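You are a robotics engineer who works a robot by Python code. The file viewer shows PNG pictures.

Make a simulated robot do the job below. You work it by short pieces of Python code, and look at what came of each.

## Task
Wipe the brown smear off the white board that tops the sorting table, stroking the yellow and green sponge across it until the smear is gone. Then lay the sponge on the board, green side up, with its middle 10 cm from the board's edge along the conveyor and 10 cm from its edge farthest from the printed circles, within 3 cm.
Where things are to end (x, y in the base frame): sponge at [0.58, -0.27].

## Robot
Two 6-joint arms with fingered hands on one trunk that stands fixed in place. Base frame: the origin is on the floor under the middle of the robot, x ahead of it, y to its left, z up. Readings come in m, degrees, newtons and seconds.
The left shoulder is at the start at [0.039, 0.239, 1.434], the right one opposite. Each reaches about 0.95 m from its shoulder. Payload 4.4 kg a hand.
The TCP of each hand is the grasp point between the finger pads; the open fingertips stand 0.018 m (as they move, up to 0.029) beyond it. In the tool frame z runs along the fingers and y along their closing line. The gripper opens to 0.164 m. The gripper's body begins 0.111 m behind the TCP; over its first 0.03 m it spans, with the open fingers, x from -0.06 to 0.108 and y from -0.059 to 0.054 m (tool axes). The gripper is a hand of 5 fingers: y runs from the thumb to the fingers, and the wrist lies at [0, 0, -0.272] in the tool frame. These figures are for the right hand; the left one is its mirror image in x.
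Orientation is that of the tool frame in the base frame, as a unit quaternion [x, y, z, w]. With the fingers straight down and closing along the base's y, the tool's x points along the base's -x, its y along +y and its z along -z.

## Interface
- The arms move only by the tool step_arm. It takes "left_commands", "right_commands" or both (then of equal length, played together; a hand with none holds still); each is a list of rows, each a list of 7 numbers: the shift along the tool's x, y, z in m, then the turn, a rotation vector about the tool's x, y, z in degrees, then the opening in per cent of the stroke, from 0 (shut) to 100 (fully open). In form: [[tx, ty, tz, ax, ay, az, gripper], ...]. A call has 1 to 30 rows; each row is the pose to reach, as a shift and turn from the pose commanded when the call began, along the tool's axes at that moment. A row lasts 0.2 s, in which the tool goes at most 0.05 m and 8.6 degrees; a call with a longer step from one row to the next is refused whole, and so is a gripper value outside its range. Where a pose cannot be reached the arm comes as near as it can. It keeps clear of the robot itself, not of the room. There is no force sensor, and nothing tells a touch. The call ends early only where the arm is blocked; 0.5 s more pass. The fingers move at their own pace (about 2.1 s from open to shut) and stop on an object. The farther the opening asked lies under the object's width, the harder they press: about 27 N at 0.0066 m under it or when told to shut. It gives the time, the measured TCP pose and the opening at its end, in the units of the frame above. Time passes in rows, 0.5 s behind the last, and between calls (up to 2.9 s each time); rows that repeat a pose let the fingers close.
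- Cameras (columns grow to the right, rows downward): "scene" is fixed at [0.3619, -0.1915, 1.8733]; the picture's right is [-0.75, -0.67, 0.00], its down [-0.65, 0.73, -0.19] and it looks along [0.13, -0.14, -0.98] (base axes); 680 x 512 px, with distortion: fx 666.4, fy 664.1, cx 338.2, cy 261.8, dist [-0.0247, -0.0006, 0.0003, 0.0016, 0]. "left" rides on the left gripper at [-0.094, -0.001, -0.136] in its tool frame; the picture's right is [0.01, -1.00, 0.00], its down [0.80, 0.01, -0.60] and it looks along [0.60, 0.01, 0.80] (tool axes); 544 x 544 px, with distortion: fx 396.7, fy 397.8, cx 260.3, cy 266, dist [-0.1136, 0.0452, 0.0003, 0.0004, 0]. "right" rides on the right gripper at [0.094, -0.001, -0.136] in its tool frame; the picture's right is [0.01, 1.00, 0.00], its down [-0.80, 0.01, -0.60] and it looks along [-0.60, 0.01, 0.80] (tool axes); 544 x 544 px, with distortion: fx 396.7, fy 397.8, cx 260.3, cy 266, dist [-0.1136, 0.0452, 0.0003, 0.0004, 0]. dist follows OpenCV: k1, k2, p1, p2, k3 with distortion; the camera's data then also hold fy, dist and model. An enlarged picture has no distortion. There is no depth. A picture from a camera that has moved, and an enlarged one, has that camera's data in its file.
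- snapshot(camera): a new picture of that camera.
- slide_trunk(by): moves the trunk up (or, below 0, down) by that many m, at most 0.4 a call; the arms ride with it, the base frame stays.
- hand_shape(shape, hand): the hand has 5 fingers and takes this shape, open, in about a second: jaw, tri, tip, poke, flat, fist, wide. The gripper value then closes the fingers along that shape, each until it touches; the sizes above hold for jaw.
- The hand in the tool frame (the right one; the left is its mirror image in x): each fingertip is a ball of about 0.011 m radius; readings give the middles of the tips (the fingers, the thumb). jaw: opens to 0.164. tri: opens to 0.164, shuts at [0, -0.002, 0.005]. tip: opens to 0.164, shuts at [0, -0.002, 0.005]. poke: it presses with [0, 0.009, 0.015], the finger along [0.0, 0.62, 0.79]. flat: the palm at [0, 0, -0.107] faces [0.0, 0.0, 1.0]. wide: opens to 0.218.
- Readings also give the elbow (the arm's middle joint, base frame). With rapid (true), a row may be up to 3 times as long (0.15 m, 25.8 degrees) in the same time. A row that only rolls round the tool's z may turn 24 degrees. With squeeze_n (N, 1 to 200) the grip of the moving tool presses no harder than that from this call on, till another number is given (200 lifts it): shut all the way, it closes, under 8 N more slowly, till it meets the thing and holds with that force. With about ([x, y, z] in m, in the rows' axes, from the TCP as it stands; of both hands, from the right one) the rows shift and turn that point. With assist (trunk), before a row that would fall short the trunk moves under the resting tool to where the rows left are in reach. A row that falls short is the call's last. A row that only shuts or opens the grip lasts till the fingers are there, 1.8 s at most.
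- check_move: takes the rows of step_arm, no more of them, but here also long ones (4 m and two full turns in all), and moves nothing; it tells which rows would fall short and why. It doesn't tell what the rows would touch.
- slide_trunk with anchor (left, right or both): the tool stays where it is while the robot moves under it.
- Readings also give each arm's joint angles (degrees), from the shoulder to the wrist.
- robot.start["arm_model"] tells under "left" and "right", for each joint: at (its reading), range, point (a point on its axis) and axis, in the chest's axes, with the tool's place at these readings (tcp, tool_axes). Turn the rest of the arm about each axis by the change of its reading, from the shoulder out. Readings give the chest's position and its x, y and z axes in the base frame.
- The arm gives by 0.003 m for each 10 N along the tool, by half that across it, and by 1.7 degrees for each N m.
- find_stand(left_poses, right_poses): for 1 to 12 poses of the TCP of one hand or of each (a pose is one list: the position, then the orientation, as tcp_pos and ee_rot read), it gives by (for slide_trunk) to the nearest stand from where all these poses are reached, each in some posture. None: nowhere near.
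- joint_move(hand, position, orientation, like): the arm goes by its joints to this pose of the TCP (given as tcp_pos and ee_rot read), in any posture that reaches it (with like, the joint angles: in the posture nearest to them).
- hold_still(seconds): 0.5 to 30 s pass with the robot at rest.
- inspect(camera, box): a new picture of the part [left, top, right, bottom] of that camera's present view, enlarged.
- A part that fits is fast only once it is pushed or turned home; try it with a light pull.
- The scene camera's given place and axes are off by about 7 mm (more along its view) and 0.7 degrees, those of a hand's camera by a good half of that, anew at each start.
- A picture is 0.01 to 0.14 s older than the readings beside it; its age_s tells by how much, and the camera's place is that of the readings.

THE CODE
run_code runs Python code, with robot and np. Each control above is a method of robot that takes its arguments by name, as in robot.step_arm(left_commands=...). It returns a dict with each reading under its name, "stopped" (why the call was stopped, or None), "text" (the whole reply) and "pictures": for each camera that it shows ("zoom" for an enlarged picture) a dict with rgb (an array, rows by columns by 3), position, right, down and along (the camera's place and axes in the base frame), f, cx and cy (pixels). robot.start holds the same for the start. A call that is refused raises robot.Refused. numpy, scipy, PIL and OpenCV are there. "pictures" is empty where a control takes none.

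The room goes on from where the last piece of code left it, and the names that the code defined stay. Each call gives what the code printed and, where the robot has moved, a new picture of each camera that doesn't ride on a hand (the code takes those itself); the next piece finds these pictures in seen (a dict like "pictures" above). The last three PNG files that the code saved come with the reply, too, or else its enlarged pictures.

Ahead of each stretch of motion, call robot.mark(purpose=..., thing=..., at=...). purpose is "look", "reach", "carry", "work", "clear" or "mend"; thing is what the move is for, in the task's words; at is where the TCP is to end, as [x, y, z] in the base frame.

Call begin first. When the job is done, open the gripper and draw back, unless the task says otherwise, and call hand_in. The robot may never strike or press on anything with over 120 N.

Request:
begin()

```text
The code runs in /workdir/runs/start0.
t: 0.0
left_tcp_pos: [0.6395, -0.0064, 1.0208]
left_ee_rot: [-0.002, 1.0, 0.001, 0.0]
left_grip_width: 0.1642
left_shape: jaw
left_fingertips: [[-0.0434, 0.0934, 0.0056], [-0.0133, 0.0928, 0.006], [0.0139, 0.0927, 0.0061], [0.0427, 0.0931, 0.0065], [0.0, -0.0976, 0.0033]]
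left_joint angles: [61.5, -8.8, 0.0, 43.1, 3.9, -100.1, 113.5]
left_elbow: [0.3315, 0.1306, 1.2707]
right_tcp_pos: [0.1947, -0.7636, 1.0149]
right_ee_rot: [0.0, 1.0, 0.0, -0.002]
right_grip_width: 0.164
right_shape: jaw
right_fingertips: [[0.0427, 0.0928, 0.0067], [0.0139, 0.0933, 0.0074], [-0.0141, 0.093, 0.0074], [-0.0434, 0.093, 0.0071], [0.0, -0.0956, 0.004]]
right_joint angles: [-60.0, 109.5, 0.0, 77.5, -43.8, 42.0, 47.5]
right_elbow: [0.0296, -0.5841, 1.5168]
trunk travel left (down, up): [-0.675, 0.067]
chest position: [0.0076, -0.0073, 1.4228]
chest axes: [[1.0, 0.0002, -0.0061], [-0.0002, 1.0, 0.0049], [0.0061, -0.0049, 1.0]]
at 0 s; pictures: scene
```

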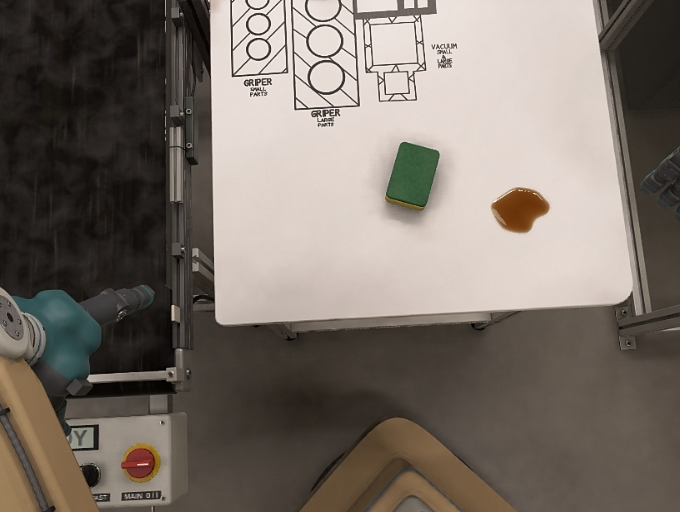

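```python
import pprint
s=robot.start
for k,v in s.items():
    if k not in('pictures','text'): print(k, v)
print({k:(v if k!='rgb' else v.shape) for k,v in s['pictures']['scene'].items()})
from PIL import Image
P={}
for c in ['left','right']:
    r=robot.snapshot(camera=c); P[c]=r['pictures'][c]
    Image.fromarray(P[c]['rgb']).save(c+'.png')
    print({k:(v if k!='rgb' else v.shape) for k,v in P[c].items()})
```

```text
stopped None
t 0.0
left_tcp_pos [0.6395, -0.0064, 1.0208]
left_ee_rot [-0.002, 1.0, 0.001, 0.0]
left_grip_width 0.1642
left_shape jaw
left_fingertips [[-0.0434, 0.0934, 0.0056], [-0.0133, 0.0928, 0.006], [0.0139, 0.0927, 0.0061], [0.0427, 0.0931, 0.0065], [0.0, -0.0976, 0.0033]]
left_joint angles [61.5, -8.8, 0.0, 43.1, 3.9, -100.1, 113.5]
left_elbow [0.3315, 0.1306, 1.2707]
right_tcp_pos [0.1947, -0.7636, 1.0149]
right_ee_rot [0.0, 1.0, 0.0, -0.002]
right_grip_width 0.164
right_shape jaw
right_fingertips [[0.0427, 0.0928, 0.0067], [0.0139, 0.0933, 0.0074], [-0.0141, 0.093, 0.0074], [-0.0434, 0.093, 0.0071], [0.0, -0.0956, 0.004]]
right_joint angles [-60.0, 109.5, 0.0, 77.5, -43.8, 42.0, 47.5]
right_elbow [0.0296, -0.5841, 1.5168]
trunk travel left (down, up) [-0.675, 0.067]
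chest position [0.0076, -0.0073, 1.4228]
chest axes [[1.0, 0.0002, -0.0061], [-0.0002, 1.0, 0.0049], [0.0061, -0.0049, 1.0]]
arm_model {'left': {'at': [61.54, -8.82, 0.0, 43.13, 3.92, -100.1, 113.53], 'range': [[-66.0, 170.0], [-23.0, 147.0], [0.0, 0.0], [2.0, 144.0], [-164.0, 164.0], [-115.0, 115.0], [-172.0, 172.0]], 'point': [[0.0128, 0.1774, 0.0003], [0.0315, 0.2461, 0.0107], [0.1156, 0.2148, -0.0459], [0.3264, 0.1339, -0.1519], [0.4266, 0.0927, -0.1625], [0.6267, 0.0061, -0.1209], [0.6272, 0.0057, -0.1759]], 'axis': [[0.0015, -0.9568, -0.2908], [0.4722, -0.2557, 0.8436], [0.0, 0.0, 0.0], [-0.3852, -0.9206, -0.0634], [-0.9015, 0.3901, -0.1876], [-0.3978, -0.9175, 0.0037], [-0.01, 0.0084, 0.9999]], 'slides': [False, False, False, False, False, False, False], 'tcp': [0.6294, 0.0038, -0.3928], 'tool_axes': [[-1.0, -0.0016, -0.01], [-0.0015, 1.0, -0.0084], [0.01, -0.0084, -0.9999]]}, 'right': {'at': [-60.0, 109.55, 0.0, 77.5, -43.79, 42.01, 47.53], 'range': [[-66.0, 170.0], [-23.0, 147.0], [0.0, 0.0], [2.0, 144.0], [-164.0, 164.0], [-115.0, 115.0], [-172.0, 172.0]], 'point': [[0.0128, -0.1634, 0.0019], [-0.0057, -0.2322, 0.0123], [-0.0021, -0.3326, 0.0463], [0.0219, -0.575, 0.1], [0.0717, -0.6497, 0.0384], [0.1826, -0.7516, -0.1247], [0.183, -0.7521, -0.1797]], 'axis': [[-0.0015, -0.9539, 0.3002], [-0.5041, 0.26, 0.8236], [0.0, 0.0, 0.0], [0.863, 0.1892, 0.4685], [0.4995, -0.4589, -0.7348], [0.6755, 0.7373, -0.0012], [0.0081, -0.0091, -0.9999]], 'slides': [False, False, False, False, False, False, False], 'tcp': [0.1848, -0.7541, -0.3967], 'tool_axes': [[-1.0, 0.0004, -0.0081], [0.0005, 1.0, -0.0091], [0.0081, -0.0091, -0.9999]]}}
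{'position': array([ 0.3619, -0.1915,  1.8733]), 'right': array([-0.7451, -0.6669,  0.    ]), 'down': array([-0.6545,  0.7313, -0.1921]), 'along': array([ 0.1281, -0.1432, -0.9814]), 'f': 666.4, 'cx': 338.2, 'cy': 261.8, 'fy': 664.1, 'dist': array([-0.0247, -0.0006,  0.0003,  0.0016,  0.    ]), 'model': 'radial', 'age_s': 0.087, 'rgb': (512, 680, 3)}
{'position': array([ 0.7342, -0.0061,  1.157 ]), 'right': array([-1.080e-02, -9.999e-01, -5.000e-04]), 'down': array([-0.7995,  0.0083,  0.6006]), 'along': array([-0.6006,  0.0069, -0.7996]), 'f': 396.7, 'cx': 260.3, 'cy': 266.0, 'fy': 397.8, 'dist': array([-0.1136,  0.0452,  0.0003,  0.0004,  0.    ]), 'model': 'radial', 'age_s': 0.032, 'rgb': (544, 544, 3)}
{'position': array([ 0.1021, -0.7639,  1.1504]), 'right': array([-0.0126,  0.9999,  0.0011]), 'down': array([0.802 , 0.0095, 0.5972]), 'along': array([ 0.5971,  0.0083, -0.8021]), 'f': 396.7, 'cx': 260.3, 'cy': 266.0, 'fy': 397.8, 'dist': array([-0.1136,  0.0452,  0.0003,  0.0004,  0.    ]), 'model': 'radial', 'age_s': 0.025, 'rgb': (544, 544, 3)}
at 0 s; pictures: left.png, right.png
```

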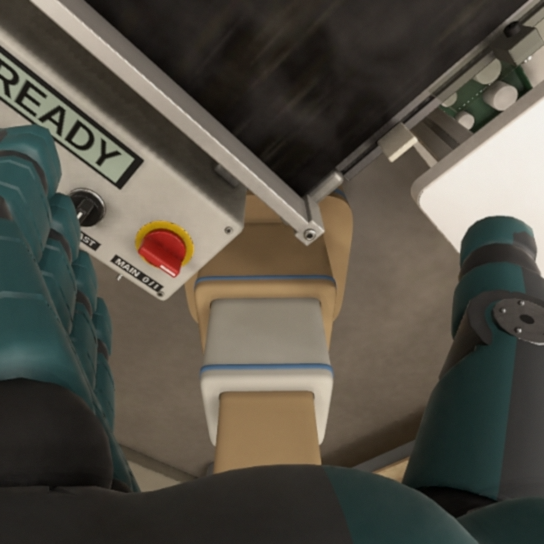

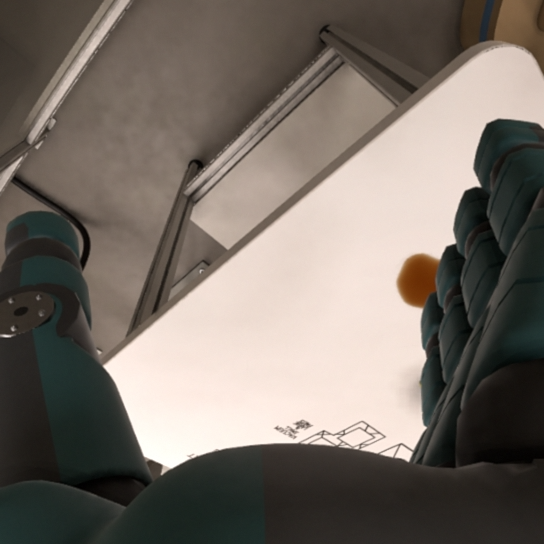

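```python
import cv2
from scipy.spatial.transform import Rotation as R
P['scene']=robot.start['pictures']['scene']
def ray(p,u,v):
    K=np.array([[p['f'],0,p['cx']],[0,p.get('fy',p['f']),p['cy']],[0,0,1.]])
    d=p.get('dist',None)
    if d is None: d=np.zeros(5)
    x=cv2.undistortPointsIter(np.array([[[u,v]]],float),K,np.array(d,float),None,None,(cv2.TERM_CRITERIA_COUNT|cv2.TERM_CRITERIA_EPS,100,1e-9))[0,0]
    r=np.array(p['right'])*x[0]+np.array(p['down'])*x[1]+np.array(p['along'])
    return np.array(p['position']),r/np.linalg.norm(r)
def onz(p,u,v,z):
    o,r=ray(p,u,v); return o+r*(z-o[2])/r[2]
def proj(p,X):
    X=np.atleast_2d(np.array(X,float))-p['position']
    c=np.stack([X@p['right'],X@p['down'],X@p['along']],1)
    K=np.array([[p['f'],0,p['cx']],[0,p.get('fy',p['f']),p['cy']],[0,0,1.]])
    d=p.get('dist',None)
    if d is None: d=np.zeros(5)
    return cv2.projectPoints(c,np.zeros(3),np.zeros(3),K,np.array(d,float))[0][:,0]
def tri(*obs):
    A=np.zeros((3,3));b=np.zeros(3);rs=[]
    for p,u,v in obs:
        o,r=ray(p,u,v);M=np.eye(3)-np.outer(r,r);A+=M;b+=M@o;rs.append((o,M))
    X=np.linalg.solve(A,b)
    return X,[np.linalg.norm(M@(X-o)) for o,M in rs]
Z1=robot.inspect(camera='scene',box=[360,120,570,260])['pictures']['zoom']
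Z2=robot.inspect(camera='right',box=[260,380,440,480])['pictures']['zoom']
Z3=robot.inspect(camera='scene',box=[340,0,480,110])['pictures']['zoom']
for z in (Z1,Z2,Z3): print({k:(v if k!='rgb' else v.shape) for k,v in z.items()})
```

```text
{'position': array([ 0.3619, -0.1915,  1.8733]), 'right': array([-0.7451, -0.6669,  0.    ]), 'down': array([-0.6545,  0.7313, -0.1921]), 'along': array([ 0.1281, -0.1432, -0.9814]), 'f': 2152.5, 'cx': -70.6, 'cy': 490.0, 'age_s': 0.087, 'rgb': (513, 680, 3)}
{'position': array([ 0.1021, -0.7639,  1.1504]), 'right': array([-0.0126,  0.9999,  0.0011]), 'down': array([0.802 , 0.0095, 0.5972]), 'along': array([ 0.5971,  0.0083, -0.8021]), 'f': 1142.1, 'cx': 0.9, 'cy': -215.9, 'age_s': 0.025, 'rgb': (544, 544, 3)}
{'position': array([ 0.3619, -0.1915,  1.8733]), 'right': array([-0.7451, -0.6669,  0.    ]), 'down': array([-0.6545,  0.7313, -0.1921]), 'along': array([ 0.1281, -0.1432, -0.9814]), 'f': 3069.9, 'cx': 8.4, 'cy': 1215.7, 'age_s': 0.087, 'rgb': (513, 680, 3)}
at 0 s; pictures: 004_zoom.png, 005_zoom.png, 006_zoom.png
```

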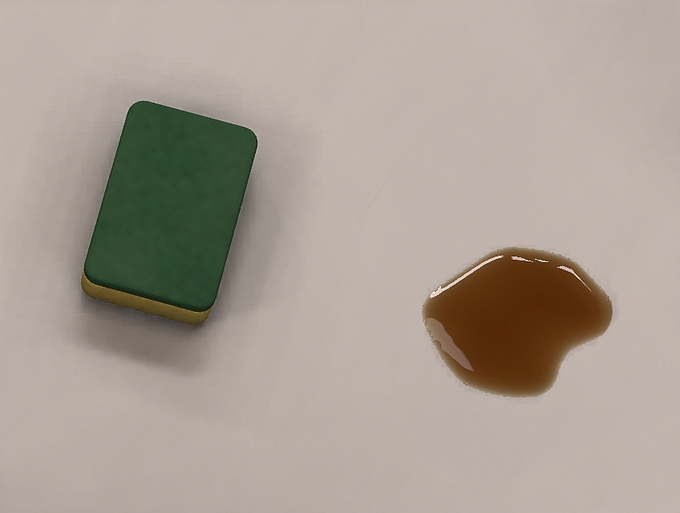

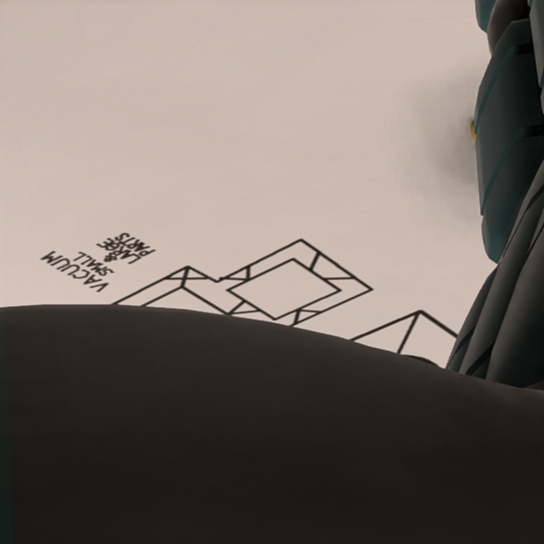

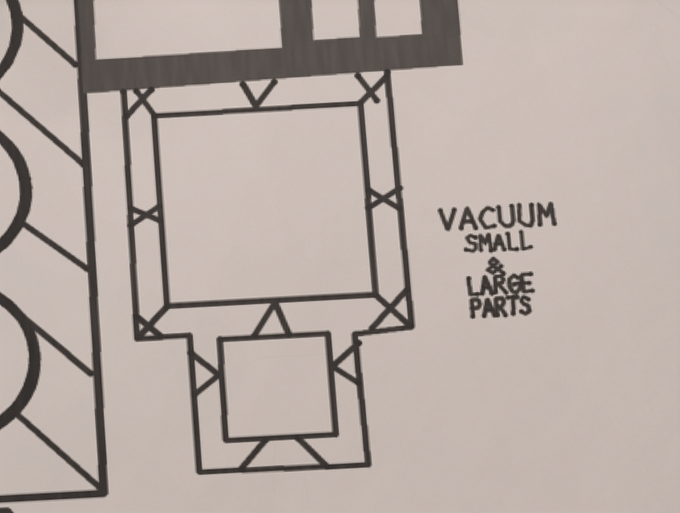

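```python
for a,b in [((369,465),(302,240)),((199,472),(372,290)),((412,327),(187,267)),((105,493),(421,311))]:
    print(tri((Z3,*a),(Z2,*b)))
Z4=robot.inspect(camera='scene',box=[170,270,270,370])['pictures']['zoom']
Z5=robot.inspect(camera='left',box=[380,120,500,240])['pictures']['zoom']
Z6=robot.inspect(camera='right',box=[370,220,470,320])['pictures']['zoom']
```

```text
(array([ 0.57784076, -0.62311264,  0.85932448]), [np.float64(0.0030164692392963006), np.float64(0.003016469239296371)])
(array([ 0.62121473, -0.58176532,  0.85826429]), [np.float64(0.0027600481962976433), np.float64(0.002760048196298038)])
(array([ 0.60073012, -0.67304986,  0.85939949]), [np.float64(0.0031531074738896797), np.float64(0.0031531074738895743)])
(array([ 0.64069297, -0.55372005,  0.85794979]), [np.float64(0.0028687242169807745), np.float64(0.0028687242169806136)])
at 0 s; pictures: 007_zoom.png, 008_zoom.png, 009_zoom.png
```

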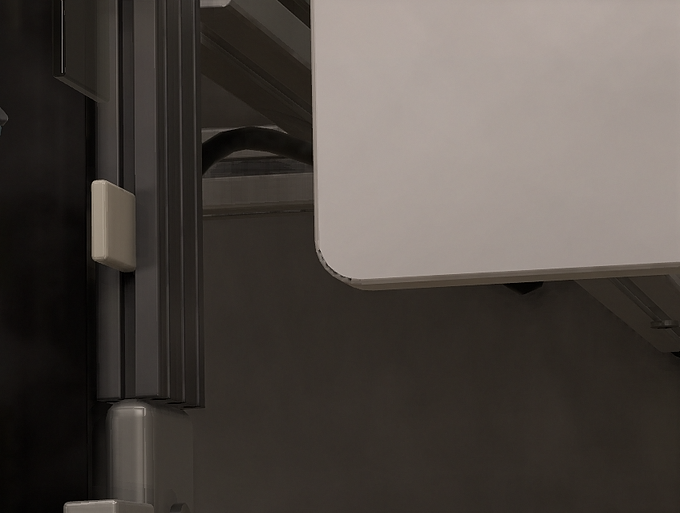

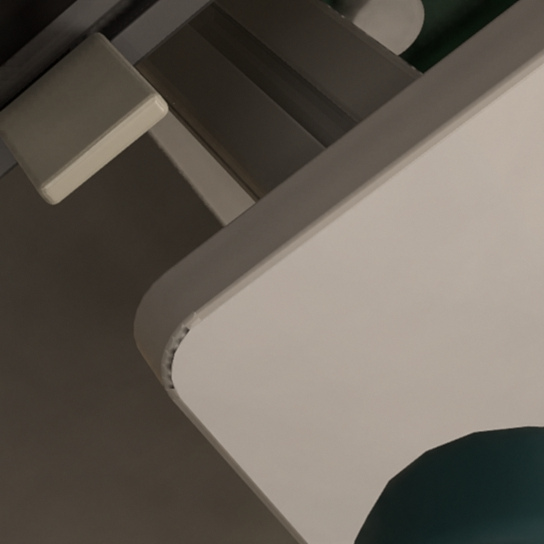

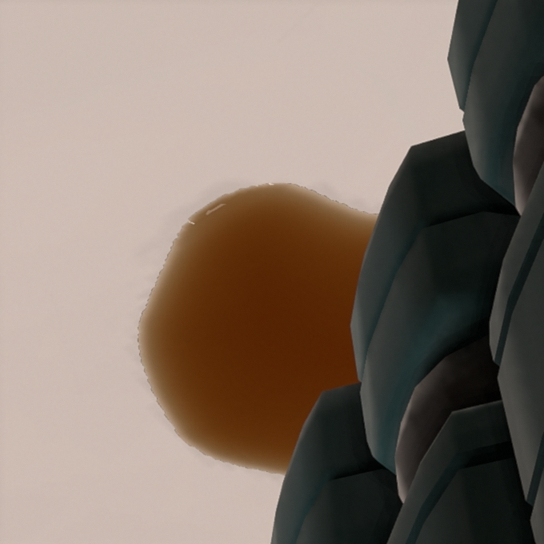

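```python
np.set_printoptions(precision=4,suppress=True)
print('corner',tri((Z4,331,269),(Z5,173,355)))
S=P['scene']
for zb in (0.85,0.859):
    print(zb)
    for n,uv in dict(edgeL1=(210.5,20),edgeL2=(216,305),edgeB1=(240,323.5),edgeB2=(600,304),edgeR1=(632,280),edgeR2=(593,10)).items(): print(n,onz(S,*uv,zb))
    print('corner L',onz(Z5,173,355,zb),onz(Z4,331,269,zb))
zb=0.859
sp=[(130,97),(261,128),(214,314),(81,280)]
for h in (0.03,0.04):
    c=np.array([onz(Z1,*p,zb+h) for p in sp]);print(c, c.mean(0), [np.linalg.norm(c[i]-c[(i+1)%4]) for i in range(4)])
print('bottom',onz(Z1,80,296,zb),onz(Z1,207,327,zb))
im=Z1['rgb'].astype(int)
m=((im[...,0]-im[...,2])>45)&(np.arange(680)[None]>380)
cn=max(cv2.findContours(m.astype(np.uint8),0,1)[0],key=len)[:,0]
smear=np.array([onz(Z1,*p,zb) for p in cn[::15]]);print(smear[:,:2], smear.mean(0))
```

```text
corner (array([ 0.5717, -0.1465,  0.8412]), [np.float64(0.0007465229123500444), np.float64(0.00074652291234999)])
0.85
edgeL1 [ 0.9363 -0.5085  0.85  ]
edgeL2 [ 0.5908 -0.1638  0.85  ]
edgeB1 [ 0.5434 -0.1677  0.85  ]
edgeB2 [ 0.1488 -0.5614  0.85  ]
edgeR1 [ 0.1345 -0.625   0.85  ]
edgeR2 [ 0.4651 -0.9562  0.85  ]
corner L [ 0.5766 -0.1433  0.85  ] [ 0.5695 -0.1463  0.85  ]
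0.859
edgeL1 [ 0.9312 -0.5057  0.859 ]
edgeL2 [ 0.5888 -0.164   0.859 ]
edgeB1 [ 0.5418 -0.1679  0.859 ]
edgeB2 [ 0.1507 -0.5581  0.859 ]
edgeR1 [ 0.1365 -0.6212  0.859 ]
edgeR2 [ 0.4642 -0.9495  0.859 ]
corner L [ 0.5813 -0.1392  0.859 ] [ 0.5677 -0.1467  0.859 ]
[[ 0.5472 -0.544   0.889 ]
 [ 0.4899 -0.5741  0.889 ]
 [ 0.4466 -0.4883  0.889 ]
 [ 0.5045 -0.4589  0.889 ]] [ 0.497  -0.5163  0.889 ] [np.float64(0.06478386698625319), np.float64(0.09611618794481386), np.float64(0.06494072938343697), np.float64(0.09518622445596914)]
[[ 0.5453 -0.5404  0.899 ]
 [ 0.4886 -0.5702  0.899 ]
 [ 0.4457 -0.4853  0.899 ]
 [ 0.5031 -0.4562  0.899 ]] [ 0.4957 -0.513   0.899 ] [np.float64(0.06412569501646506), np.float64(0.09513969512814396), np.float64(0.06428096376946324), np.float64(0.094219179607285)]
bottom [ 0.5039 -0.4606  0.859 ] [ 0.4475 -0.4901  0.859 ]
[[ 0.3634 -0.6192]
 [ 0.3673 -0.6123]
 [ 0.3698 -0.6038]
 [ 0.3721 -0.5949]
 [ 0.3744 -0.5861]
 [ 0.3733 -0.587 ]
 [ 0.371  -0.5959]
 [ 0.3687 -0.6048]
 [ 0.3652 -0.612 ]
 [ 0.365  -0.6095]
 [ 0.3679 -0.6014]
 [ 0.3702 -0.5925]
 [ 0.3724 -0.5837]
 [ 0.375  -0.5753]
 [ 0.3748 -0.5673]
 [ 0.3689 -0.5624]
 [ 0.3618 -0.5599]
 [ 0.3549 -0.556 ]
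 [ 0.3465 -0.5534]
 [ 0.337  -0.5525]
 [ 0.3294 -0.5547]
 [ 0.3228 -0.558 ]
 [ 0.3167 -0.562 ]
 [ 0.311  -0.5665]
 [ 0.3062 -0.5721]
 [ 0.3052 -0.581 ]
 [ 0.3078 -0.5888]
 [ 0.3092 -0.5976]
 [ 0.3066 -0.606 ]
 [ 0.3033 -0.6137]
 [ 0.3031 -0.6227]
 [ 0.307  -0.6293]
 [ 0.3147 -0.6327]
 [ 0.3249 -0.6338]
 [ 0.3338 -0.6347]
 [ 0.3415 -0.6326]
 [ 0.3482 -0.6293]
 [ 0.3547 -0.6256]
 [ 0.3608 -0.6215]] [ 0.3443 -0.5947  0.859 ]
at 0 s; pictures: none, as the robot has not moved
```

```python
from scipy.spatial.transform import Slerp
cmd={'p':np.array(s['right_tcp_pos']),'R':R.from_quat(s['right_ee_rot']),'g':100.}
R0=R.from_quat([0,1,0,0])
def yawR(deg): return R.from_euler('z',deg,degrees=True)*R0
def rows_of(poses):
    out=[]
    for p,Rr,g in poses:
        t=cmd['R'].inv().apply(np.array(p)-cmd['p']); a=(cmd['R'].inv()*Rr).as_rotvec(degrees=True)
        out.append([*map(float,t),*map(float,a),float(g)])
    return out
def show(r):
    for k in ('stopped','t','right_tcp_pos','right_ee_rot','right_grip_width','right_fingertips','right_joint angles','right_elbow','chest position'): print(k,r.get(k))
def go(poses,**kw):
    global last
    r=robot.step_arm(right_commands=rows_of(poses),**kw); last=r
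    cmd['p'],cmd['R'],cmd['g']=np.array(poses[-1][0],float),poses[-1][1],poses[-1][2]
    show(r); print('err',np.array(r['right_tcp_pos'])-cmd['p'], (R.from_quat(r['right_ee_rot'])*cmd['R'].inv()).as_rotvec(degrees=True))
    return r
def ease(n): 
    t=np.arange(1,n+1)/n; return 0.5-0.5*np.cos(np.pi*t)
def line(p1,R1,g1,n,p0=None,Ra=None,g0=None):
    p0=cmd['p'] if p0 is None else np.array(p0); Ra=cmd['R'] if Ra is None else Ra; g0=cmd['g'] if g0 is None else g0
    sl=Slerp([0,1],R.concatenate([Ra,R1]))
    return [(p0+(np.array(p1)-p0)*e,sl(min(e,1)),g0+(g1-g0)*e) for e in ease(n)]
pre=np.array([0.500,-0.514,0.975])
path=line(pre,yawR(-63),68,14)
print(robot.check_move(right_commands=rows_of(path))['text'])
for yw in (-63,-45):
    print(robot.find_stand(right_poses=[[0.5,-0.514,0.885,*yawR(-63).as_quat()],[0.28,-0.64,0.885,*yawR(yw).as_quat()],[0.58,-0.27,0.885,*yawR(yw).as_quat()],[0.58,-0.27,1.0,*yawR(yw).as_quat()]])['text'])
print(robot.check_move(right_commands=rows_of([(pre,yawR(-63),68),([0.5,-0.514,0.885],yawR(-63),68),([0.28,-0.64,0.885],yawR(-63),68),([0.58,-0.27,0.885],yawR(-45),68),([0.55,-0.3,1.0],yawR(-45),68)]))['text'])
```

```text
every row is in reach
right fingertips at the last pose, as now bent (base frame): [[0.56, -0.43, 0.976], [0.573, -0.456, 0.976], [0.586, -0.481, 0.976], [0.599, -0.507, 0.976], [0.411, -0.554, 0.978]]
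by: 0.0
by: 0.0
right hand would fall short: row 4, 5 (row 4: joint 4 at its end (1 is at the shoulder); short by 0.038 m and 2.0 degrees; the last pose is in reach with the trunk moved by 0.05 m; with assist the robot looks for a place from which the rows are in reach)
right fingertips at the last pose, as now bent (base frame): [[0.582, -0.2, 1.0], [0.602, -0.221, 1.0], [0.622, -0.241, 1.0], [0.643, -0.261, 1.0], [0.479, -0.364, 1.003]]
at 0 s; pictures: scene
```

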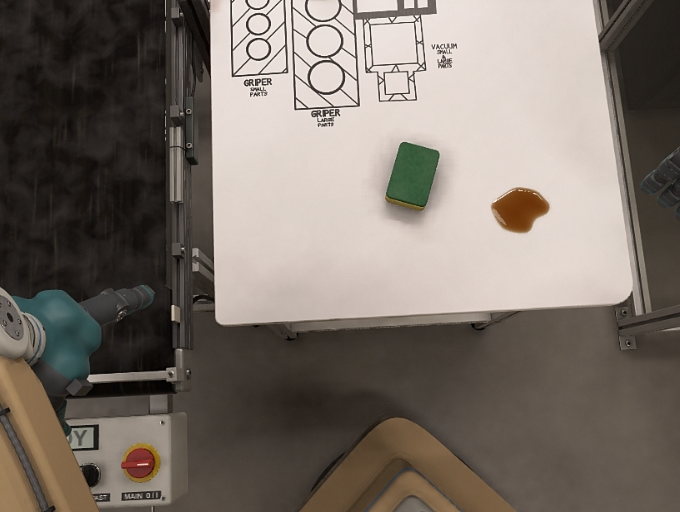

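```python
from scipy.optimize import least_squares
AM=s['arm_model']['right']
CH=np.array(s['chest position']); CA=np.array(s['chest axes']).T  # columns = axes
def fk(q,am=AM,ch=None):
    ch=CH if ch is None else ch
    T=np.eye(4);pts=[]
    for i in range(7):
        a=np.array(am['axis'][i]);p=np.array(am['point'][i])
        pts.append(ch+CA@(T[:3,:3]@p+T[:3,3]))
        if np.linalg.norm(a)<.5: continue
        Rm=R.from_rotvec(a/np.linalg.norm(a)*np.radians(q[i]-am['at'][i])).as_matrix()
        M=np.eye(4);M[:3,:3]=Rm;M[:3,3]=p-Rm@p;T=T@M
    pos=ch+CA@(T[:3,:3]@np.array(am['tcp'])+T[:3,3])
    Rt=CA@T[:3,:3]@np.array(am['tool_axes']).T
    return pos,R.from_matrix(Rt),np.array(pts)
print(fk(AM['at'])[0],fk(AM['at'])[1].as_quat())
idx=[0,1,3,4,5,6]; rg=np.array(AM['range'])[idx]
def full(x): q=np.zeros(7);q[idx]=x;return q
def ik(p,Rr,q0,ch=None):
    def f(x):
        a,b,_=fk(full(x),ch=ch);return np.r_[(a-p),0.3*(b*Rr.inv()).as_rotvec()]
    r=least_squares(f,np.clip(np.array(q0)[idx],rg[:,0]+.01,rg[:,1]-.01),bounds=(rg[:,0],rg[:,1]))
    return full(r.x),np.linalg.norm(r.fun)
rng=np.random.default_rng(0)
def allik(p,Rr,ch=None):
    out=[]
    for k in range(25):
        q,e=ik(np.array(p),Rr,full(rng.uniform(rg[:,0],rg[:,1])),ch)
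        if e<2e-3 and not any(np.abs(q-o).max()<3 for o in out): out.append(q)
    return out
for n,p,yw in [('start',s['right_tcp_pos'],0),('pre',pre,-63),('grasp',[0.5,-0.514,0.885],-63),('smear',[0.34,-0.595,0.885],-63),('smear2',[0.28,-0.64,0.885],-63),('end',[0.58,-0.27,0.885],-45),('endup',[0.56,-0.29,0.98],-45)]:
    print(n)
    for q in allik(p,yawR(yw)): print('  ',q.round(0),'elbow',fk(q)[2][3].round(2))
```

```text
[ 0.1901 -0.7594  1.0213] [ 0.0001  1.     -0.0021  0.001 ]
start
   [-45.  99.   0.  76. -64.  52.  56.] elbow [-0.01 -0.59  1.48]
   [ -45.   99.    0.   76.  116.  -52. -124.] elbow [-0.01 -0.59  1.48]
pre
   [  22.   44.    0.   76.   42. -101.  -30.] elbow [ 0.18 -0.48  1.2 ]
grasp
   [ 22.  38.   0.  65.  36. -91. -36.] elbow [ 0.18 -0.45  1.18]
   [  22.   38.    0.   65. -144.   91.  144.] elbow [ 0.18 -0.45  1.18]
smear
   [ -5.  55.   0.  84.  56. -82. -33.] elbow [ 0.02 -0.53  1.22]
   [  -5.   55.    0.   84. -124.   82.  147.] elbow [ 0.02 -0.53  1.22]
smear2
   [-15.  63.   0.  84.  65. -73. -37.] elbow [-0.02 -0.56  1.26]
   [ -15.   63.    0.   84. -115.   73.  143.] elbow [-0.02 -0.56  1.26]
end
   [ 34.  11.   0.  63.  12. -96. -40.] elbow [ 0.25 -0.29  1.15]
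endup
   [  33.   16.    0.   81. -162.  112.  142.] elbow [ 0.25 -0.32  1.16]
   [  33.   16.    0.   81.   18. -112.  -38.] elbow [ 0.25 -0.32  1.16]
at 0 s; pictures: none, as the robot has not moved
```

```python
off=fk(AM['at'])[0]-np.array(s['right_tcp_pos']);print(off)
def follow(poses,q,off=off,pr=True):
    for p,Rr,g in poses:
        q,e=ik(np.array(p)+off,Rr,q)
        if pr: print(np.array(p).round(3),q.round(0),round(e,4),fk(q)[2][3].round(2))
    return q
q=follow(path,np.array(AM['at']))
for tgt,yw in [([0.58,-0.27,0.885],-45),([0.58,-0.27,0.885],-63),([0.58,-0.27,0.93],-63),([0.55,-0.35,0.885],-63)]:
    print(tgt,yw,robot.check_move(right_commands=rows_of([(pre,yawR(-63),68),([0.5,-0.514,0.885],yawR(-63),68),(tgt,yawR(yw),68)]))['text'].split('\n')[0])
r=robot.check_move(right_commands=rows_of(path));print({k:v for k,v in r.items() if k not in('pictures','text')})
```

```text
[-0.0046  0.0042  0.0064]
[ 0.199 -0.76   1.014] [-54. 105.   0.  78. -53.  46.  54.] 0.0 [ 0.01 -0.59  1.51]
[ 0.21  -0.751  1.013] [-49. 103.   0.  79. -60.  49.  61.] 0.0 [ 0.01 -0.59  1.5 ]
[ 0.228 -0.736  1.011] [-42.  99.   0.  82. -69.  53.  72.] 0.0 [-0.   -0.59  1.48]
[ 0.252 -0.717  1.007] [-34.  94.   0.  84. -79.  59.  84.] 0.0 [-0.01 -0.6   1.45]
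[ 0.281 -0.693  1.004] [-25.  88.   0.  86. -88.  66.  96.] 0.0 [-0.01 -0.6   1.41]
[ 0.313 -0.667  0.999] [-16.  81.   0.  88. -97.  75. 107.] 0.0 [ 0.   -0.59  1.37]
[ 0.347 -0.639  0.995] [  -7.   74.    0.   88. -106.   83.  118.] 0.0 [ 0.02 -0.58  1.32]
[ 0.381 -0.611  0.991] [   0.   67.    0.   88. -113.   89.  127.] 0.0 [ 0.05 -0.57  1.29]
[ 0.414 -0.585  0.986] [   7.   60.    0.   87. -120.   95.  134.] 0.0 [ 0.08 -0.55  1.25]
[ 0.443 -0.561  0.983] [  12.   55.    0.   85. -126.   98.  140.] 0.0 [ 0.11 -0.53  1.23]
[ 0.467 -0.541  0.979] [  16.   50.    0.   83. -130.  101.  145.] 0.0 [ 0.14 -0.51  1.22]
[ 0.485 -0.526  0.977] [  19.   47.    0.   81. -134.  102.  149.] 0.0 [ 0.16 -0.49  1.21]
[ 0.496 -0.517  0.976] [  21.   45.    0.   79. -136.  102.  151.] 0.0 [ 0.17 -0.48  1.21]
[ 0.5   -0.514  0.975] [  22.   44.    0.   79. -137.  102.  151.] 0.0 [ 0.17 -0.48  1.2 ]
[0.58, -0.27, 0.885] -45 right hand would fall short: row 3 (row 3: joint 4 at its end (1 is at the shoulder); short by 0.023 m and 2.0 degrees; another posture of the arm reaches the last pose; with assist the robot looks for a place from which the rows are in reach)
[0.58, -0.27, 0.885] -63 right hand would fall short: row 3 (row 3: joint 4 at its end (1 is at the shoulder); short by 0.023 m and 1.0 degrees; another posture of the arm reaches the last pose; with assist the robot looks for a place from which the rows are in reach)
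[0.58, -0.27, 0.93] -63 right hand would fall short: row 3 (row 3: joint 4 at its end (1 is at the shoulder); short by 0.012 m and 1.0 degrees; another posture of the arm reaches the last pose; with assist the robot looks for a place from which the rows are in reach)
[0.55, -0.35, 0.885] -63 every row is in reach
{'stopped': None, 'every row is in reach': '', 'right fingertips at the last pose, as now bent (base frame)': [[0.56, -0.43, 0.976], [0.573, -0.456, 0.976], [0.586, -0.481, 0.976], [0.599, -0.507, 0.976], [0.411, -0.554, 0.978]]}
at 0 s; pictures: scene
```

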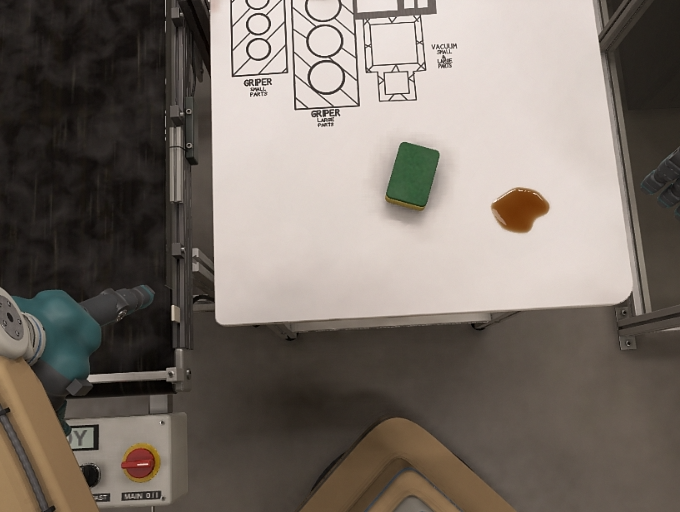

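```python
qa=np.array(AM['at']); qb,_=ik(pre+off,yawR(-63),[22,44,0,76,42,-101,-30]); print(qb)
tips=np.array([[.043,.093,.007],[-.043,.093,.007],[0,-.096,.003],[0.11,0,-0.136]])
for t in np.linspace(0,1,11):
    p,Rr,pts=fk(qa+(qb-qa)*t); p=p-off
    a=np.array(s['right_tcp_pos']);d=(pre-a)/np.linalg.norm(pre-a)
    T=p+Rr.apply(tips)
    fence=((T[:,:2]-np.array([-0.10,-0.87]))@np.array([.707,.707])).min()
    print(round(t,1),p.round(3),'tilt',round(np.degrees(np.arccos(-Rr.as_matrix()[2,2]))),'dev',round(np.linalg.norm(np.cross(p-a,d)),3),'low',T[:,2].min().round(3),'fence',fence.round(2))
for dz in (0,0.03,0.05,0.065):
  for z in (0.885,0.92):
    print(dz,z,ik(np.array([0.58,-0.27,z]),yawR(-45),[34,11,0,63,-160,96,140],ch=CH+[0,0,dz]))
for dy in (0.01,0.02,0.03,0.04):
    print(dy,ik(np.array([0.58,-0.27-dy,0.885]),yawR(-45),[34,11,0,63,12,-96,-40]))
print(onz(S,627,330,0),onz(S,605,45,0))
```

```text
[  21.6194   44.4616    0.       78.7602   43.3135 -102.5122  -28.5335]
0.0 [ 0.195 -0.764  1.015] tilt 0 dev 0.0 low 1.007 fence 0.21
0.1 [ 0.299 -0.783  1.032] tilt 23 dev 0.085 low 1.003 fence 0.25
0.2 [ 0.377 -0.817  1.072] tilt 43 dev 0.171 low 1.029 fence 0.28
0.3 [ 0.42  -0.857  1.112] tilt 58 dev 0.241 low 1.065 fence 0.29
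0.4 [ 0.432 -0.893  1.133] tilt 67 dev 0.281 low 1.083 fence 0.26
0.5 [ 0.429 -0.912  1.122] tilt 69 dev 0.287 low 1.069 fence 0.25
0.6 [ 0.425 -0.899  1.082] tilt 62 dev 0.262 low 1.05 fence 0.26
0.7 [ 0.433 -0.849  1.029] tilt 50 dev 0.218 low 1.007 fence 0.31
0.8 [ 0.454 -0.76   0.983] tilt 34 dev 0.162 low 0.962 fence 0.39
0.9 [ 0.48  -0.643  0.962] tilt 17 dev 0.09 low 0.945 fence 0.49
1.0 [ 0.5   -0.514  0.975] tilt 0 dev 0.0 low 0.968 fence 0.58
0 0.885 (array([  33.8641,   13.0113,    0.    ,   62.5886, -164.    ,   95.6362,
        139.0068]), np.float64(0.012295806388687523))
0 0.92 (array([  34.1457,   13.5026,    0.    ,   68.2295, -164.    ,  101.3656,
        140.3755]), np.float64(0.008657362672883672))
0.03 0.885 (array([  34.241 ,   12.5598,    0.    ,   56.6902, -164.    ,   90.2893,
        137.7498]), np.float64(0.014683403566970633))
0.03 0.92 (array([  33.8612,   13.0835,    0.    ,   63.4673, -164.    ,   96.4838,
        139.2086]), np.float64(0.011826939205145836))
0.05 0.885 (array([  34.9131,   12.2366,    0.    ,   52.003 , -164.    ,   86.3975,
        136.8618]), np.float64(0.01578911916588386))
0.05 0.92 (array([  33.9704,   12.7897,    0.    ,   59.7836, -164.    ,   93.0238,
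        138.3886]), np.float64(0.013586302339436099))
0.065 0.885 (array([  35.7199,   11.9772,    0.    ,   47.924 , -164.    ,   83.2247,
        136.1619]), np.float64(0.01628819189979003))
0.065 0.92 (array([  34.241 ,   12.5598,    0.    ,   56.6902, -164.    ,   90.2893,
        137.7498]), np.float64(0.014683403566970633))
0.01 (array([ 33.5692,  12.5324,   0.    ,  63.1152,  13.3497, -95.7609,
       -40.9695]), np.float64(1.6075903090078083e-11))
0.02 (array([ 33.4866,  13.5794,   0.    ,  62.8409,  14.2251, -95.5292,
       -41.5244]), np.float64(1.2117044692714546e-09))
0.03 (array([ 33.4252,  14.6214,   0.    ,  62.5048,  15.0957, -95.2666,
       -42.0933]), np.float64(1.790536683155341e-08))
0.04 (array([ 33.3856,  15.657 ,   0.    ,  62.1061,  15.9599, -94.9736,
       -42.678 ]), np.float64(1.7191930421048052e-13))
[-0.1304 -0.8608  0.    ] [ 0.4503 -1.5206  0.    ]
at 0 s; pictures: none, as the robot has not moved
```

```python
def ori(yaw,lean):  # lean about tool x: fingers (+y) side goes up
    return yawR(yaw)*R.from_euler('x',-lean,degrees=True)
print(ori(0,5).apply([0,1,0]),ori(0,5).apply([0,0,1]))
for lean in (2.5,4,5):
  for yw in (-63,-45,-20,0):
    q,e=ik(np.array([0.58,-0.27,0.885]),ori(yw,lean),[34,11,0,63,12,-96,-40])
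    t=robot.check_move(right_commands=rows_of([(pre,ori(-63,lean),68),([0.5,-0.514,0.885],ori(-63,lean),68),([0.58,-0.27,0.90],ori(yw,lean),68),([0.58,-0.27,0.88],ori(yw,lean),68)]))['text'].split('\n')[0]
    print(lean,yw,round(q[4]-180,1),round(-q[5]),round(q[6]+180),t[:120])
```

```text
[0.     0.9962 0.0872] [ 0.      0.0872 -0.9962]
2.5 -63 -166.3 95 158 right hand would fall short: row 4 (row 4: joint 4 at its end (1 is at the shoulder); short by 0.022 m and 1.0 degrees; 
2.5 -45 -165.3 95 139 every row is in reach
2.5 -20 -164.3 95 114 every row is in reach
2.5 0 -164.0 96 94 every row is in reach
4 -63 -165.6 94 158 every row is in reach
4 -45 -164.0 94 139 every row is in reach
4 -20 -162.4 95 114 every row is in reach
4 0 -161.9 95 94 every row is in reach
5 -63 -165.0 94 158 every row is in reach
5 -45 -163.0 94 139 every row is in reach
5 -20 -161.1 94 114 every row is in reach
5 0 -160.5 95 94 every row is in reach
at 0 s; pictures: scene
```

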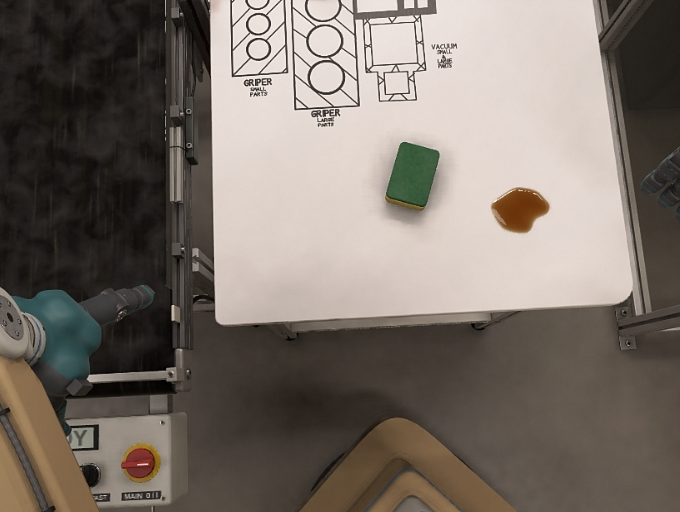

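```python
LEAN=4.5
pre=np.array([0.500,-0.514,0.965])
path=line(pre,ori(-63,LEAN),66,14)
print(robot.check_move(right_commands=rows_of(path))['text'].split('\n')[0])
robot.mark(purpose='reach',thing='sponge',at=[0.50,-0.514,0.887])
r=go(path)
H1=robot.snapshot(camera='right')['pictures']['right'];Image.fromarray(H1['rgb']).save('h1.png')
print({k:(v if k!='rgb' else v.shape) for k,v in H1.items()})
```

```text
every row is in reach
stopped None
t 3.9
right_tcp_pos [0.4963, -0.5095, 0.9727]
right_ee_rot [0.522, 0.852, 0.035, 0.023]
right_grip_width 0.1098
right_fingertips [[0.0427, 0.0649, 0.007], [0.0148, 0.0652, 0.0074], [-0.0143, 0.0644, 0.0073], [-0.0422, 0.0654, 0.0068], [0.0006, -0.0693, 0.0041]]
right_joint angles [16.5, 47.3, 0.0, 84.0, -131.4, 96.9, 153.7]
right_elbow [0.1423, -0.4947, 1.202]
chest position [0.0091, -0.0047, 1.4218]
err [-0.0037  0.0045  0.0077] [-0.0001 -0.3344  0.0044]
{'position': array([ 0.4417, -0.431 ,  1.1074]), 'right': array([0.8819, 0.4639, 0.083 ]), 'down': array([ 0.3271, -0.7293,  0.6009]), 'along': array([ 0.3393, -0.5029, -0.795 ]), 'f': 396.7, 'cx': 260.3, 'cy': 266.0, 'fy': 397.8, 'dist': array([-0.1136,  0.0452,  0.0003,  0.0004,  0.    ]), 'model': 'radial', 'age_s': 0.037, 'rgb': (544, 544, 3)}
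at 4 s; pictures: scene, h1.png
```

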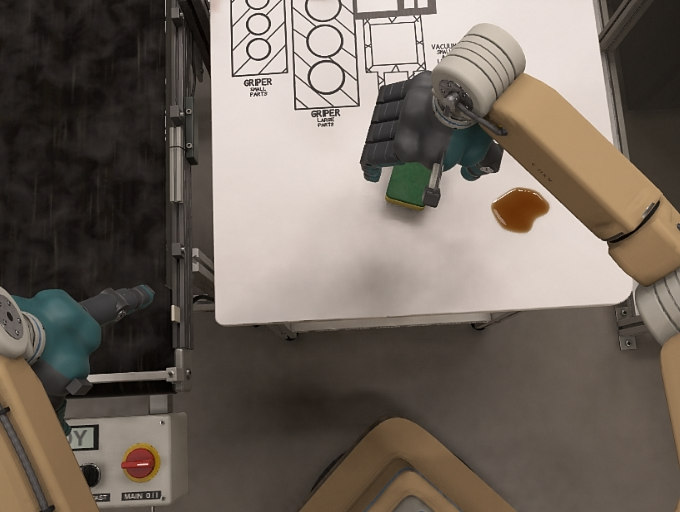

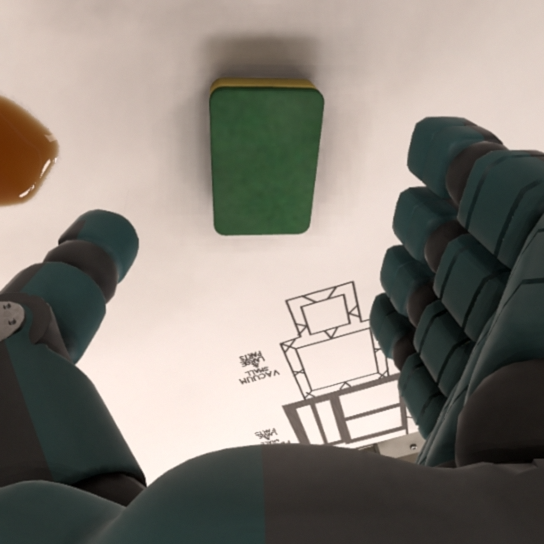

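```python
A1=robot.inspect(camera='right',box=[260,260,400,400])['pictures']['zoom']
A2=robot.inspect(camera='right',box=[175,65,360,250])['pictures']['zoom']
print(fk(r['right_joint angles'],ch=np.array(r['chest position']))[0], r['chest axes'])
print(r['left_tcp_pos'])
```

```text
[ 0.4906 -0.5053  0.9782] [[1.0, 0.0001, -0.0078], [0.0, 1.0, 0.0036], [0.0078, -0.0036, 1.0]]
[0.6397, -0.0064, 1.0209]
at 4 s; pictures: 038_zoom.png, 039_zoom.png
```

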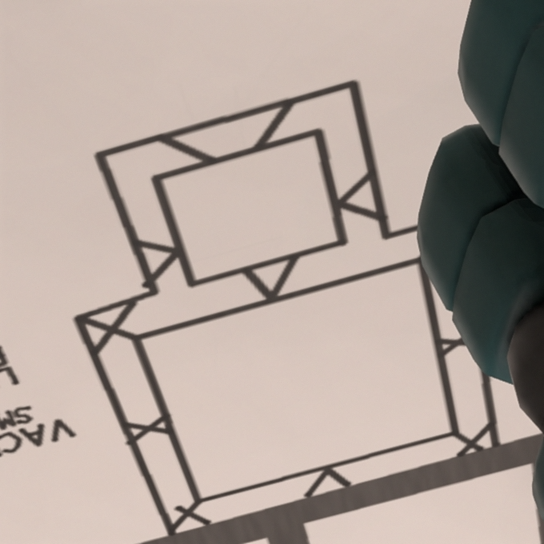

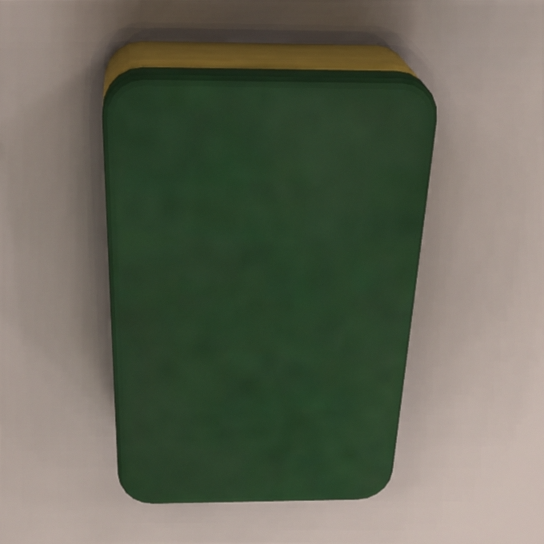

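```python
def corr(p,d,kind):
    q=dict(p); B=np.array([p['right'],p['down'],p['along']]).T
    U,_,Vt=np.linalg.svd(B);B=U@Vt
    Bn=B@R.from_rotvec(np.radians(d[3:6])).as_matrix()
    q['position']=p['position']+B@d[:3]; q['right'],q['down'],q['along']=Bn.T
    return q
pts=[[('s',Z3,369,465),('r',Z2,302,240),('r',A1,99,155)],
[('s',Z3,199,472),('r',Z2,372,290),('r',A1,355,83)],
[('s',Z3,412,327),('r',Z2,187,267),('r',A1,78,318)],
[('s',Z3,105,493),('r',Z2,421,311)],
[('s',Z3,336,434),('r',Z2,295,259),('r',A1,156,179)],
[('s',Z3,226,440),('r',Z2,341,290),('r',A1,320,131)],
[('s',Z3,329,334),('r',Z2,227,290),('r',A1,191,284)],
[('s',Z3,220,339),('r',A1,344,242)],
[('s',Z3,376,294),('r',A1,137,338)],
[('s',Z3,360,103),('r',A1,200,500)],
[('s',Z3,155,116),('r',A1,456,434)],
[('s',Z4,331,269),('l',Z5,173,355)]]
for o in pts[:3]: print('hand-hand',tri(*[x[1:] for x in o[1:]]),'scene-hand',tri(o[0][1:],o[2][1:]))
top=[[('s',Z1,130,97),('r',A2,391,498)],[('s',Z1,261,128),('r',A2,120,505)],[('s',Z1,214,310),('r',A2,102,80)],[('s',Z1,82,278),('r',A2,440,83)]]
for o in top: print('top',tri(*[x[1:] for x in o]))
def solve(pts,top,extra=None):
    def unpack(x): return {'s':x[0:6],'r':x[6:12],'l':x[12:18]},x[18],x[19]
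    def f(x):
        D,zb,h=unpack(x);res=[]
        for k,sg,an in(('s',.005,.45),('r',.003,.27),('l',.003,.27)):
            res+=list(D[k][:3]/np.array([sg,sg,sg*1.5]))+list(D[k][3:]/an)
        for grp,z,sg in((pts,zb,.0007),(top,zb+h,.001)):
            for o in grp:
                X=np.array([onz(corr(p,D[k],k),u,v,z) for k,p,u,v in o])[:,:2]
                res+=list(((X-X.mean(0))/sg).ravel())
        if extra: res+=extra(D,zb,h)
        return np.array(res)
    r=least_squares(f,np.r_[np.zeros(18),.85,.03],x_scale=np.r_[np.tile([.003]*3+[.3]*3,3),.003,.003])
    C=np.linalg.inv(r.jac.T@r.jac)
    print('cost',r.cost,'sd',np.sqrt(np.diag(C))[18:])
    return unpack(r.x)
D,zb,h=solve(pts,top);print(D,zb,h)
A2c=corr(A2,D['r'],'r')
c=np.array([onz(A2c,*o[1][2:],zb+h) for o in top]);print(c,c.mean(0),[np.linalg.norm(c[i]-c[(i+1)%4]) for i in range(4)])
print('bottom',onz(A2c,135,42,zb),onz(A2c,385,46,zb),'top',onz(A2c,135,80,zb+h),onz(A2c,405,83,zb+h))
```

```text
hand-hand (array([ 0.5893, -0.6173,  0.8506]), [np.float64(0.0005659738140538475), np.float64(0.0005659738140538937)]) scene-hand (array([ 0.5853, -0.6231,  0.8522]), [np.float64(0.007081798619753794), np.float64(0.007081798619753747)])
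hand-hand (array([ 0.6329, -0.5753,  0.85  ]), [np.float64(0.00037918555227384095), np.float64(0.0003791855522736374)]) scene-hand (array([ 0.6237, -0.5761,  0.8618]), [np.float64(0.006733582076354915), np.float64(0.006733582076354849)])
hand-hand (array([ 0.6127, -0.6682,  0.8504]), [np.float64(0.000248773877172391), np.float64(0.00024877387717219906)]) scene-hand (array([ 0.6097, -0.6759,  0.8487]), [np.float64(0.007078607532713887), np.float64(0.007078607532713815)])
top (array([ 0.5472, -0.5347,  0.8973]), [np.float64(0.006172255593297068), np.float64(0.006172255593296946)])
top (array([ 0.4997, -0.5842,  0.8542]), [np.float64(0.006329199067320696), np.float64(0.006329199067320762)])
top (array([ 0.4441, -0.4566,  0.995 ]), [np.float64(0.005563753171825169), np.float64(0.005563753171825263)])
top (array([ 0.4979, -0.4473,  0.9346]), [np.float64(0.00034840111579420113), np.float64(0.000348401115794163)])
cost 4.604699764340729 sd [0.0034 0.0032]
{'s': array([-0.0033, -0.0002,  0.0047, -0.0195, -0.4681,  0.0618]), 'r': array([-0.0011,  0.0017,  0.    , -0.1135,  0.0586,  0.0785]), 'l': array([-0.0014,  0.0005,  0.0015, -0.0305, -0.0775, -0.0011])} 0.8536327559282041 0.028383467449771913
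[[ 0.5567 -0.538   0.882 ]
 [ 0.4984 -0.5669  0.882 ]
 [ 0.4576 -0.4822  0.882 ]
 [ 0.5152 -0.454   0.882 ]] [ 0.507  -0.5103  0.882 ] [np.float64(0.0650319241687857), np.float64(0.09398927212001228), np.float64(0.06416470173769216), np.float64(0.09374120202995517)]
bottom [ 0.4628 -0.4787  0.8536] [ 0.5099 -0.4558  0.8536] top [ 0.4631 -0.4795  0.882 ] [ 0.5091 -0.457   0.882 ]
at 4 s; pictures: none, as the robot has not moved
```

```python
ZB=0.852
cmd['p']=np.array(r['right_tcp_pos'])
G=np.array([0.5085,-0.5097,0.877])
path=line(G,ori(-63.8,LEAN),58,6)
robot.mark(purpose='reach',thing='sponge',at=G.tolist())
r=go(path)
H2=robot.snapshot(camera='right')['pictures']['right'];Image.fromarray(H2['rgb']).save('h2.png')
```

```text
stopped None
t 5.6
right_tcp_pos [0.5095, -0.5105, 0.8774]
right_ee_rot [0.529, 0.848, 0.033, 0.024]
right_grip_width 0.0948
right_fingertips [[0.0429, 0.0594, 0.0076], [0.0137, 0.0589, 0.0071], [-0.0136, 0.0588, 0.0067], [-0.0425, 0.059, 0.0075], [0.0003, -0.0607, 0.0034]]
right_joint angles [18.3, 38.4, 0.0, 69.3, -140.7, 86.5, 146.5]
right_elbow [0.1597, -0.4566, 1.1734]
chest position [0.0092, -0.0044, 1.4218]
err [ 0.001  -0.0008  0.0004] [-0.2254 -0.2933 -0.1266]
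at 6 s; pictures: scene, h2.png
```

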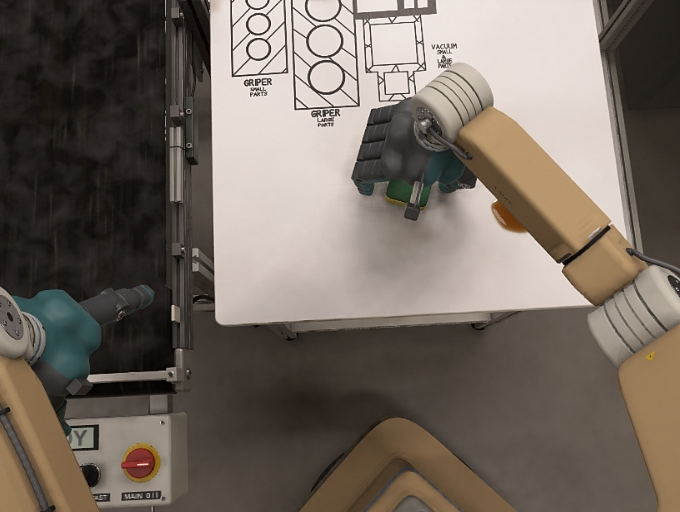

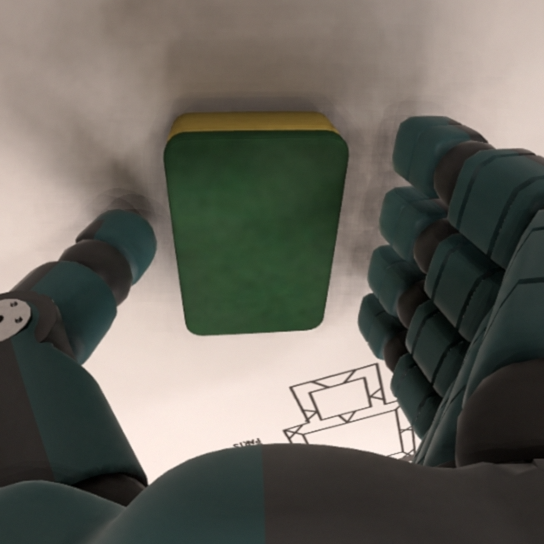

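```python
B1=robot.inspect(camera='right',box=[270,345,410,485])['pictures']['zoom']
B2=robot.inspect(camera='right',box=[135,100,380,345])['pictures']['zoom']
```

```text
at 6 s; pictures: 043_zoom.png, 044_zoom.png
```

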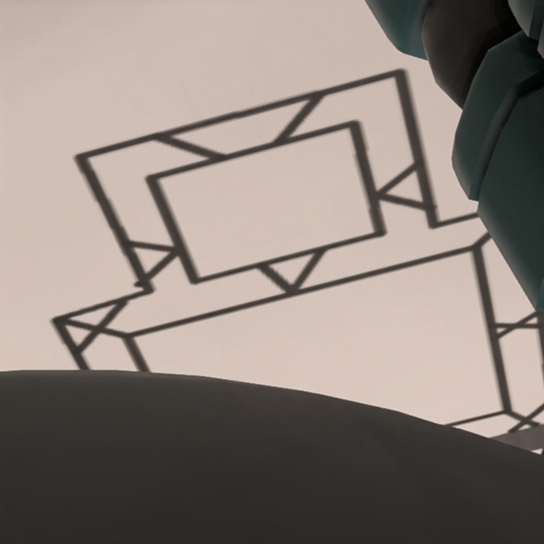

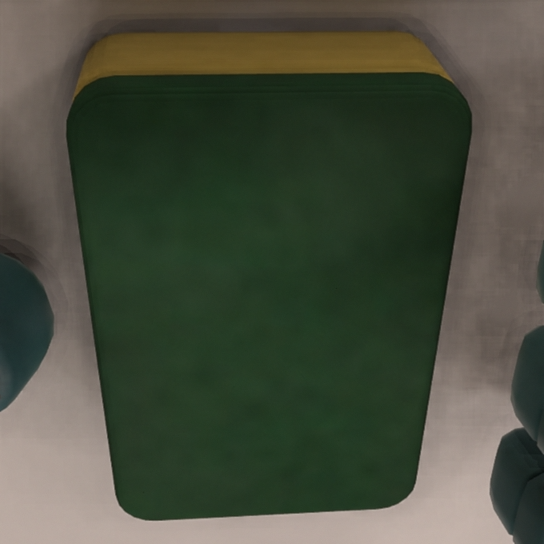

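```python
for i,uv in {0:(79,158),1:(403,72),2:(55,320),4:(151,178),5:(357,123),6:(195,281),7:(383,233),8:(127,335),10:(508,412)}.items():
    pts[i].append(('r',B1,*uv))
for i,uv in enumerate([(412,508),(119,522),(63,94),(476,92)]): top[i].append(('r',B2,*uv))
D,zb,h=solve(pts,top);print(D,zb,h)
B2c=corr(B2,D['r'],'r')
c=np.array([onz(B2c,*o[2][2:],zb+h) for o in top]);print(c,c.mean(0),[np.linalg.norm(c[i]-c[(i+1)%4]) for i in range(4)])
print('bottom',onz(B2c,115,32,zb),onz(B2c,405,32,zb),'top',onz(B2c,110,94,zb+h),onz(B2c,430,92,zb+h))
Rm=R.from_quat(r['right_ee_rot']);print(np.array(r['right_tcp_pos'])+Rm.apply(r['right_fingertips']))
print('sponge in tool',Rm.inv().apply(c-np.array(r['right_tcp_pos'])))
```

```text
cost 7.440905420540615 sd [0.0031 0.0014]
{'s': array([-0.0033, -0.0002,  0.0054, -0.0061, -0.4655,  0.0599]), 'r': array([-0.0003,  0.0014, -0.0001, -0.2059, -0.0306, -0.0028]), 'l': array([-0.001 ,  0.0008,  0.0013, -0.0431, -0.059 ,  0.0073])} 0.8542818085273368 0.0295284449079631
[[ 0.5561 -0.5382  0.8838]
 [ 0.4981 -0.5661  0.8838]
 [ 0.458  -0.4817  0.8838]
 [ 0.5151 -0.4545  0.8838]] [ 0.5068 -0.5101  0.8838] [np.float64(0.06431977582622694), np.float64(0.09348537475443827), np.float64(0.06320437522256263), np.float64(0.09315505489567193)]
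bottom [ 0.4629 -0.4787  0.8543] [ 0.51   -0.4563  0.8543] top [ 0.4643 -0.4787  0.8838] [ 0.5085 -0.4576  0.8838]
[[ 0.5444 -0.4457  0.8744]
 [ 0.5567 -0.4722  0.875 ]
 [ 0.5686 -0.4967  0.8756]
 [ 0.5816 -0.5226  0.875 ]
 [ 0.4553 -0.5367  0.8691]]
sponge in tool [[-0.0454  0.0301 -0.0037]
 [-0.045  -0.034  -0.0089]
 [ 0.0485 -0.0329 -0.0094]
 [ 0.0478  0.0301 -0.0043]]
at 6 s; pictures: none, as the robot has not moved
```

```python
r=go([(cmd['p'],cmd['R'],30)],squeeze_n=22)
H3=robot.snapshot(camera='right')['pictures']['right'];Image.fromarray(H3['rgb']).save('h3.png')
```

```text
stopped None
t 6.9
right_tcp_pos [0.5095, -0.5107, 0.8775]
right_ee_rot [0.529, 0.848, 0.033, 0.025]
right_grip_width 0.0525
right_fingertips [[0.0429, 0.0371, 0.007], [0.0138, 0.0372, 0.007], [-0.0137, 0.0369, 0.0077], [-0.0435, 0.0369, 0.0069], [-0.0002, -0.0411, 0.0034]]
right_joint angles [18.3, 38.4, 0.0, 69.4, -140.7, 86.5, 146.5]
right_elbow [0.1585, -0.4547, 1.1711]
chest position [0.0093, -0.0044, 1.4218]
err [ 0.001  -0.001   0.0005] [-0.2859 -0.3904 -0.1304]
at 7 s; pictures: scene, h3.png
```

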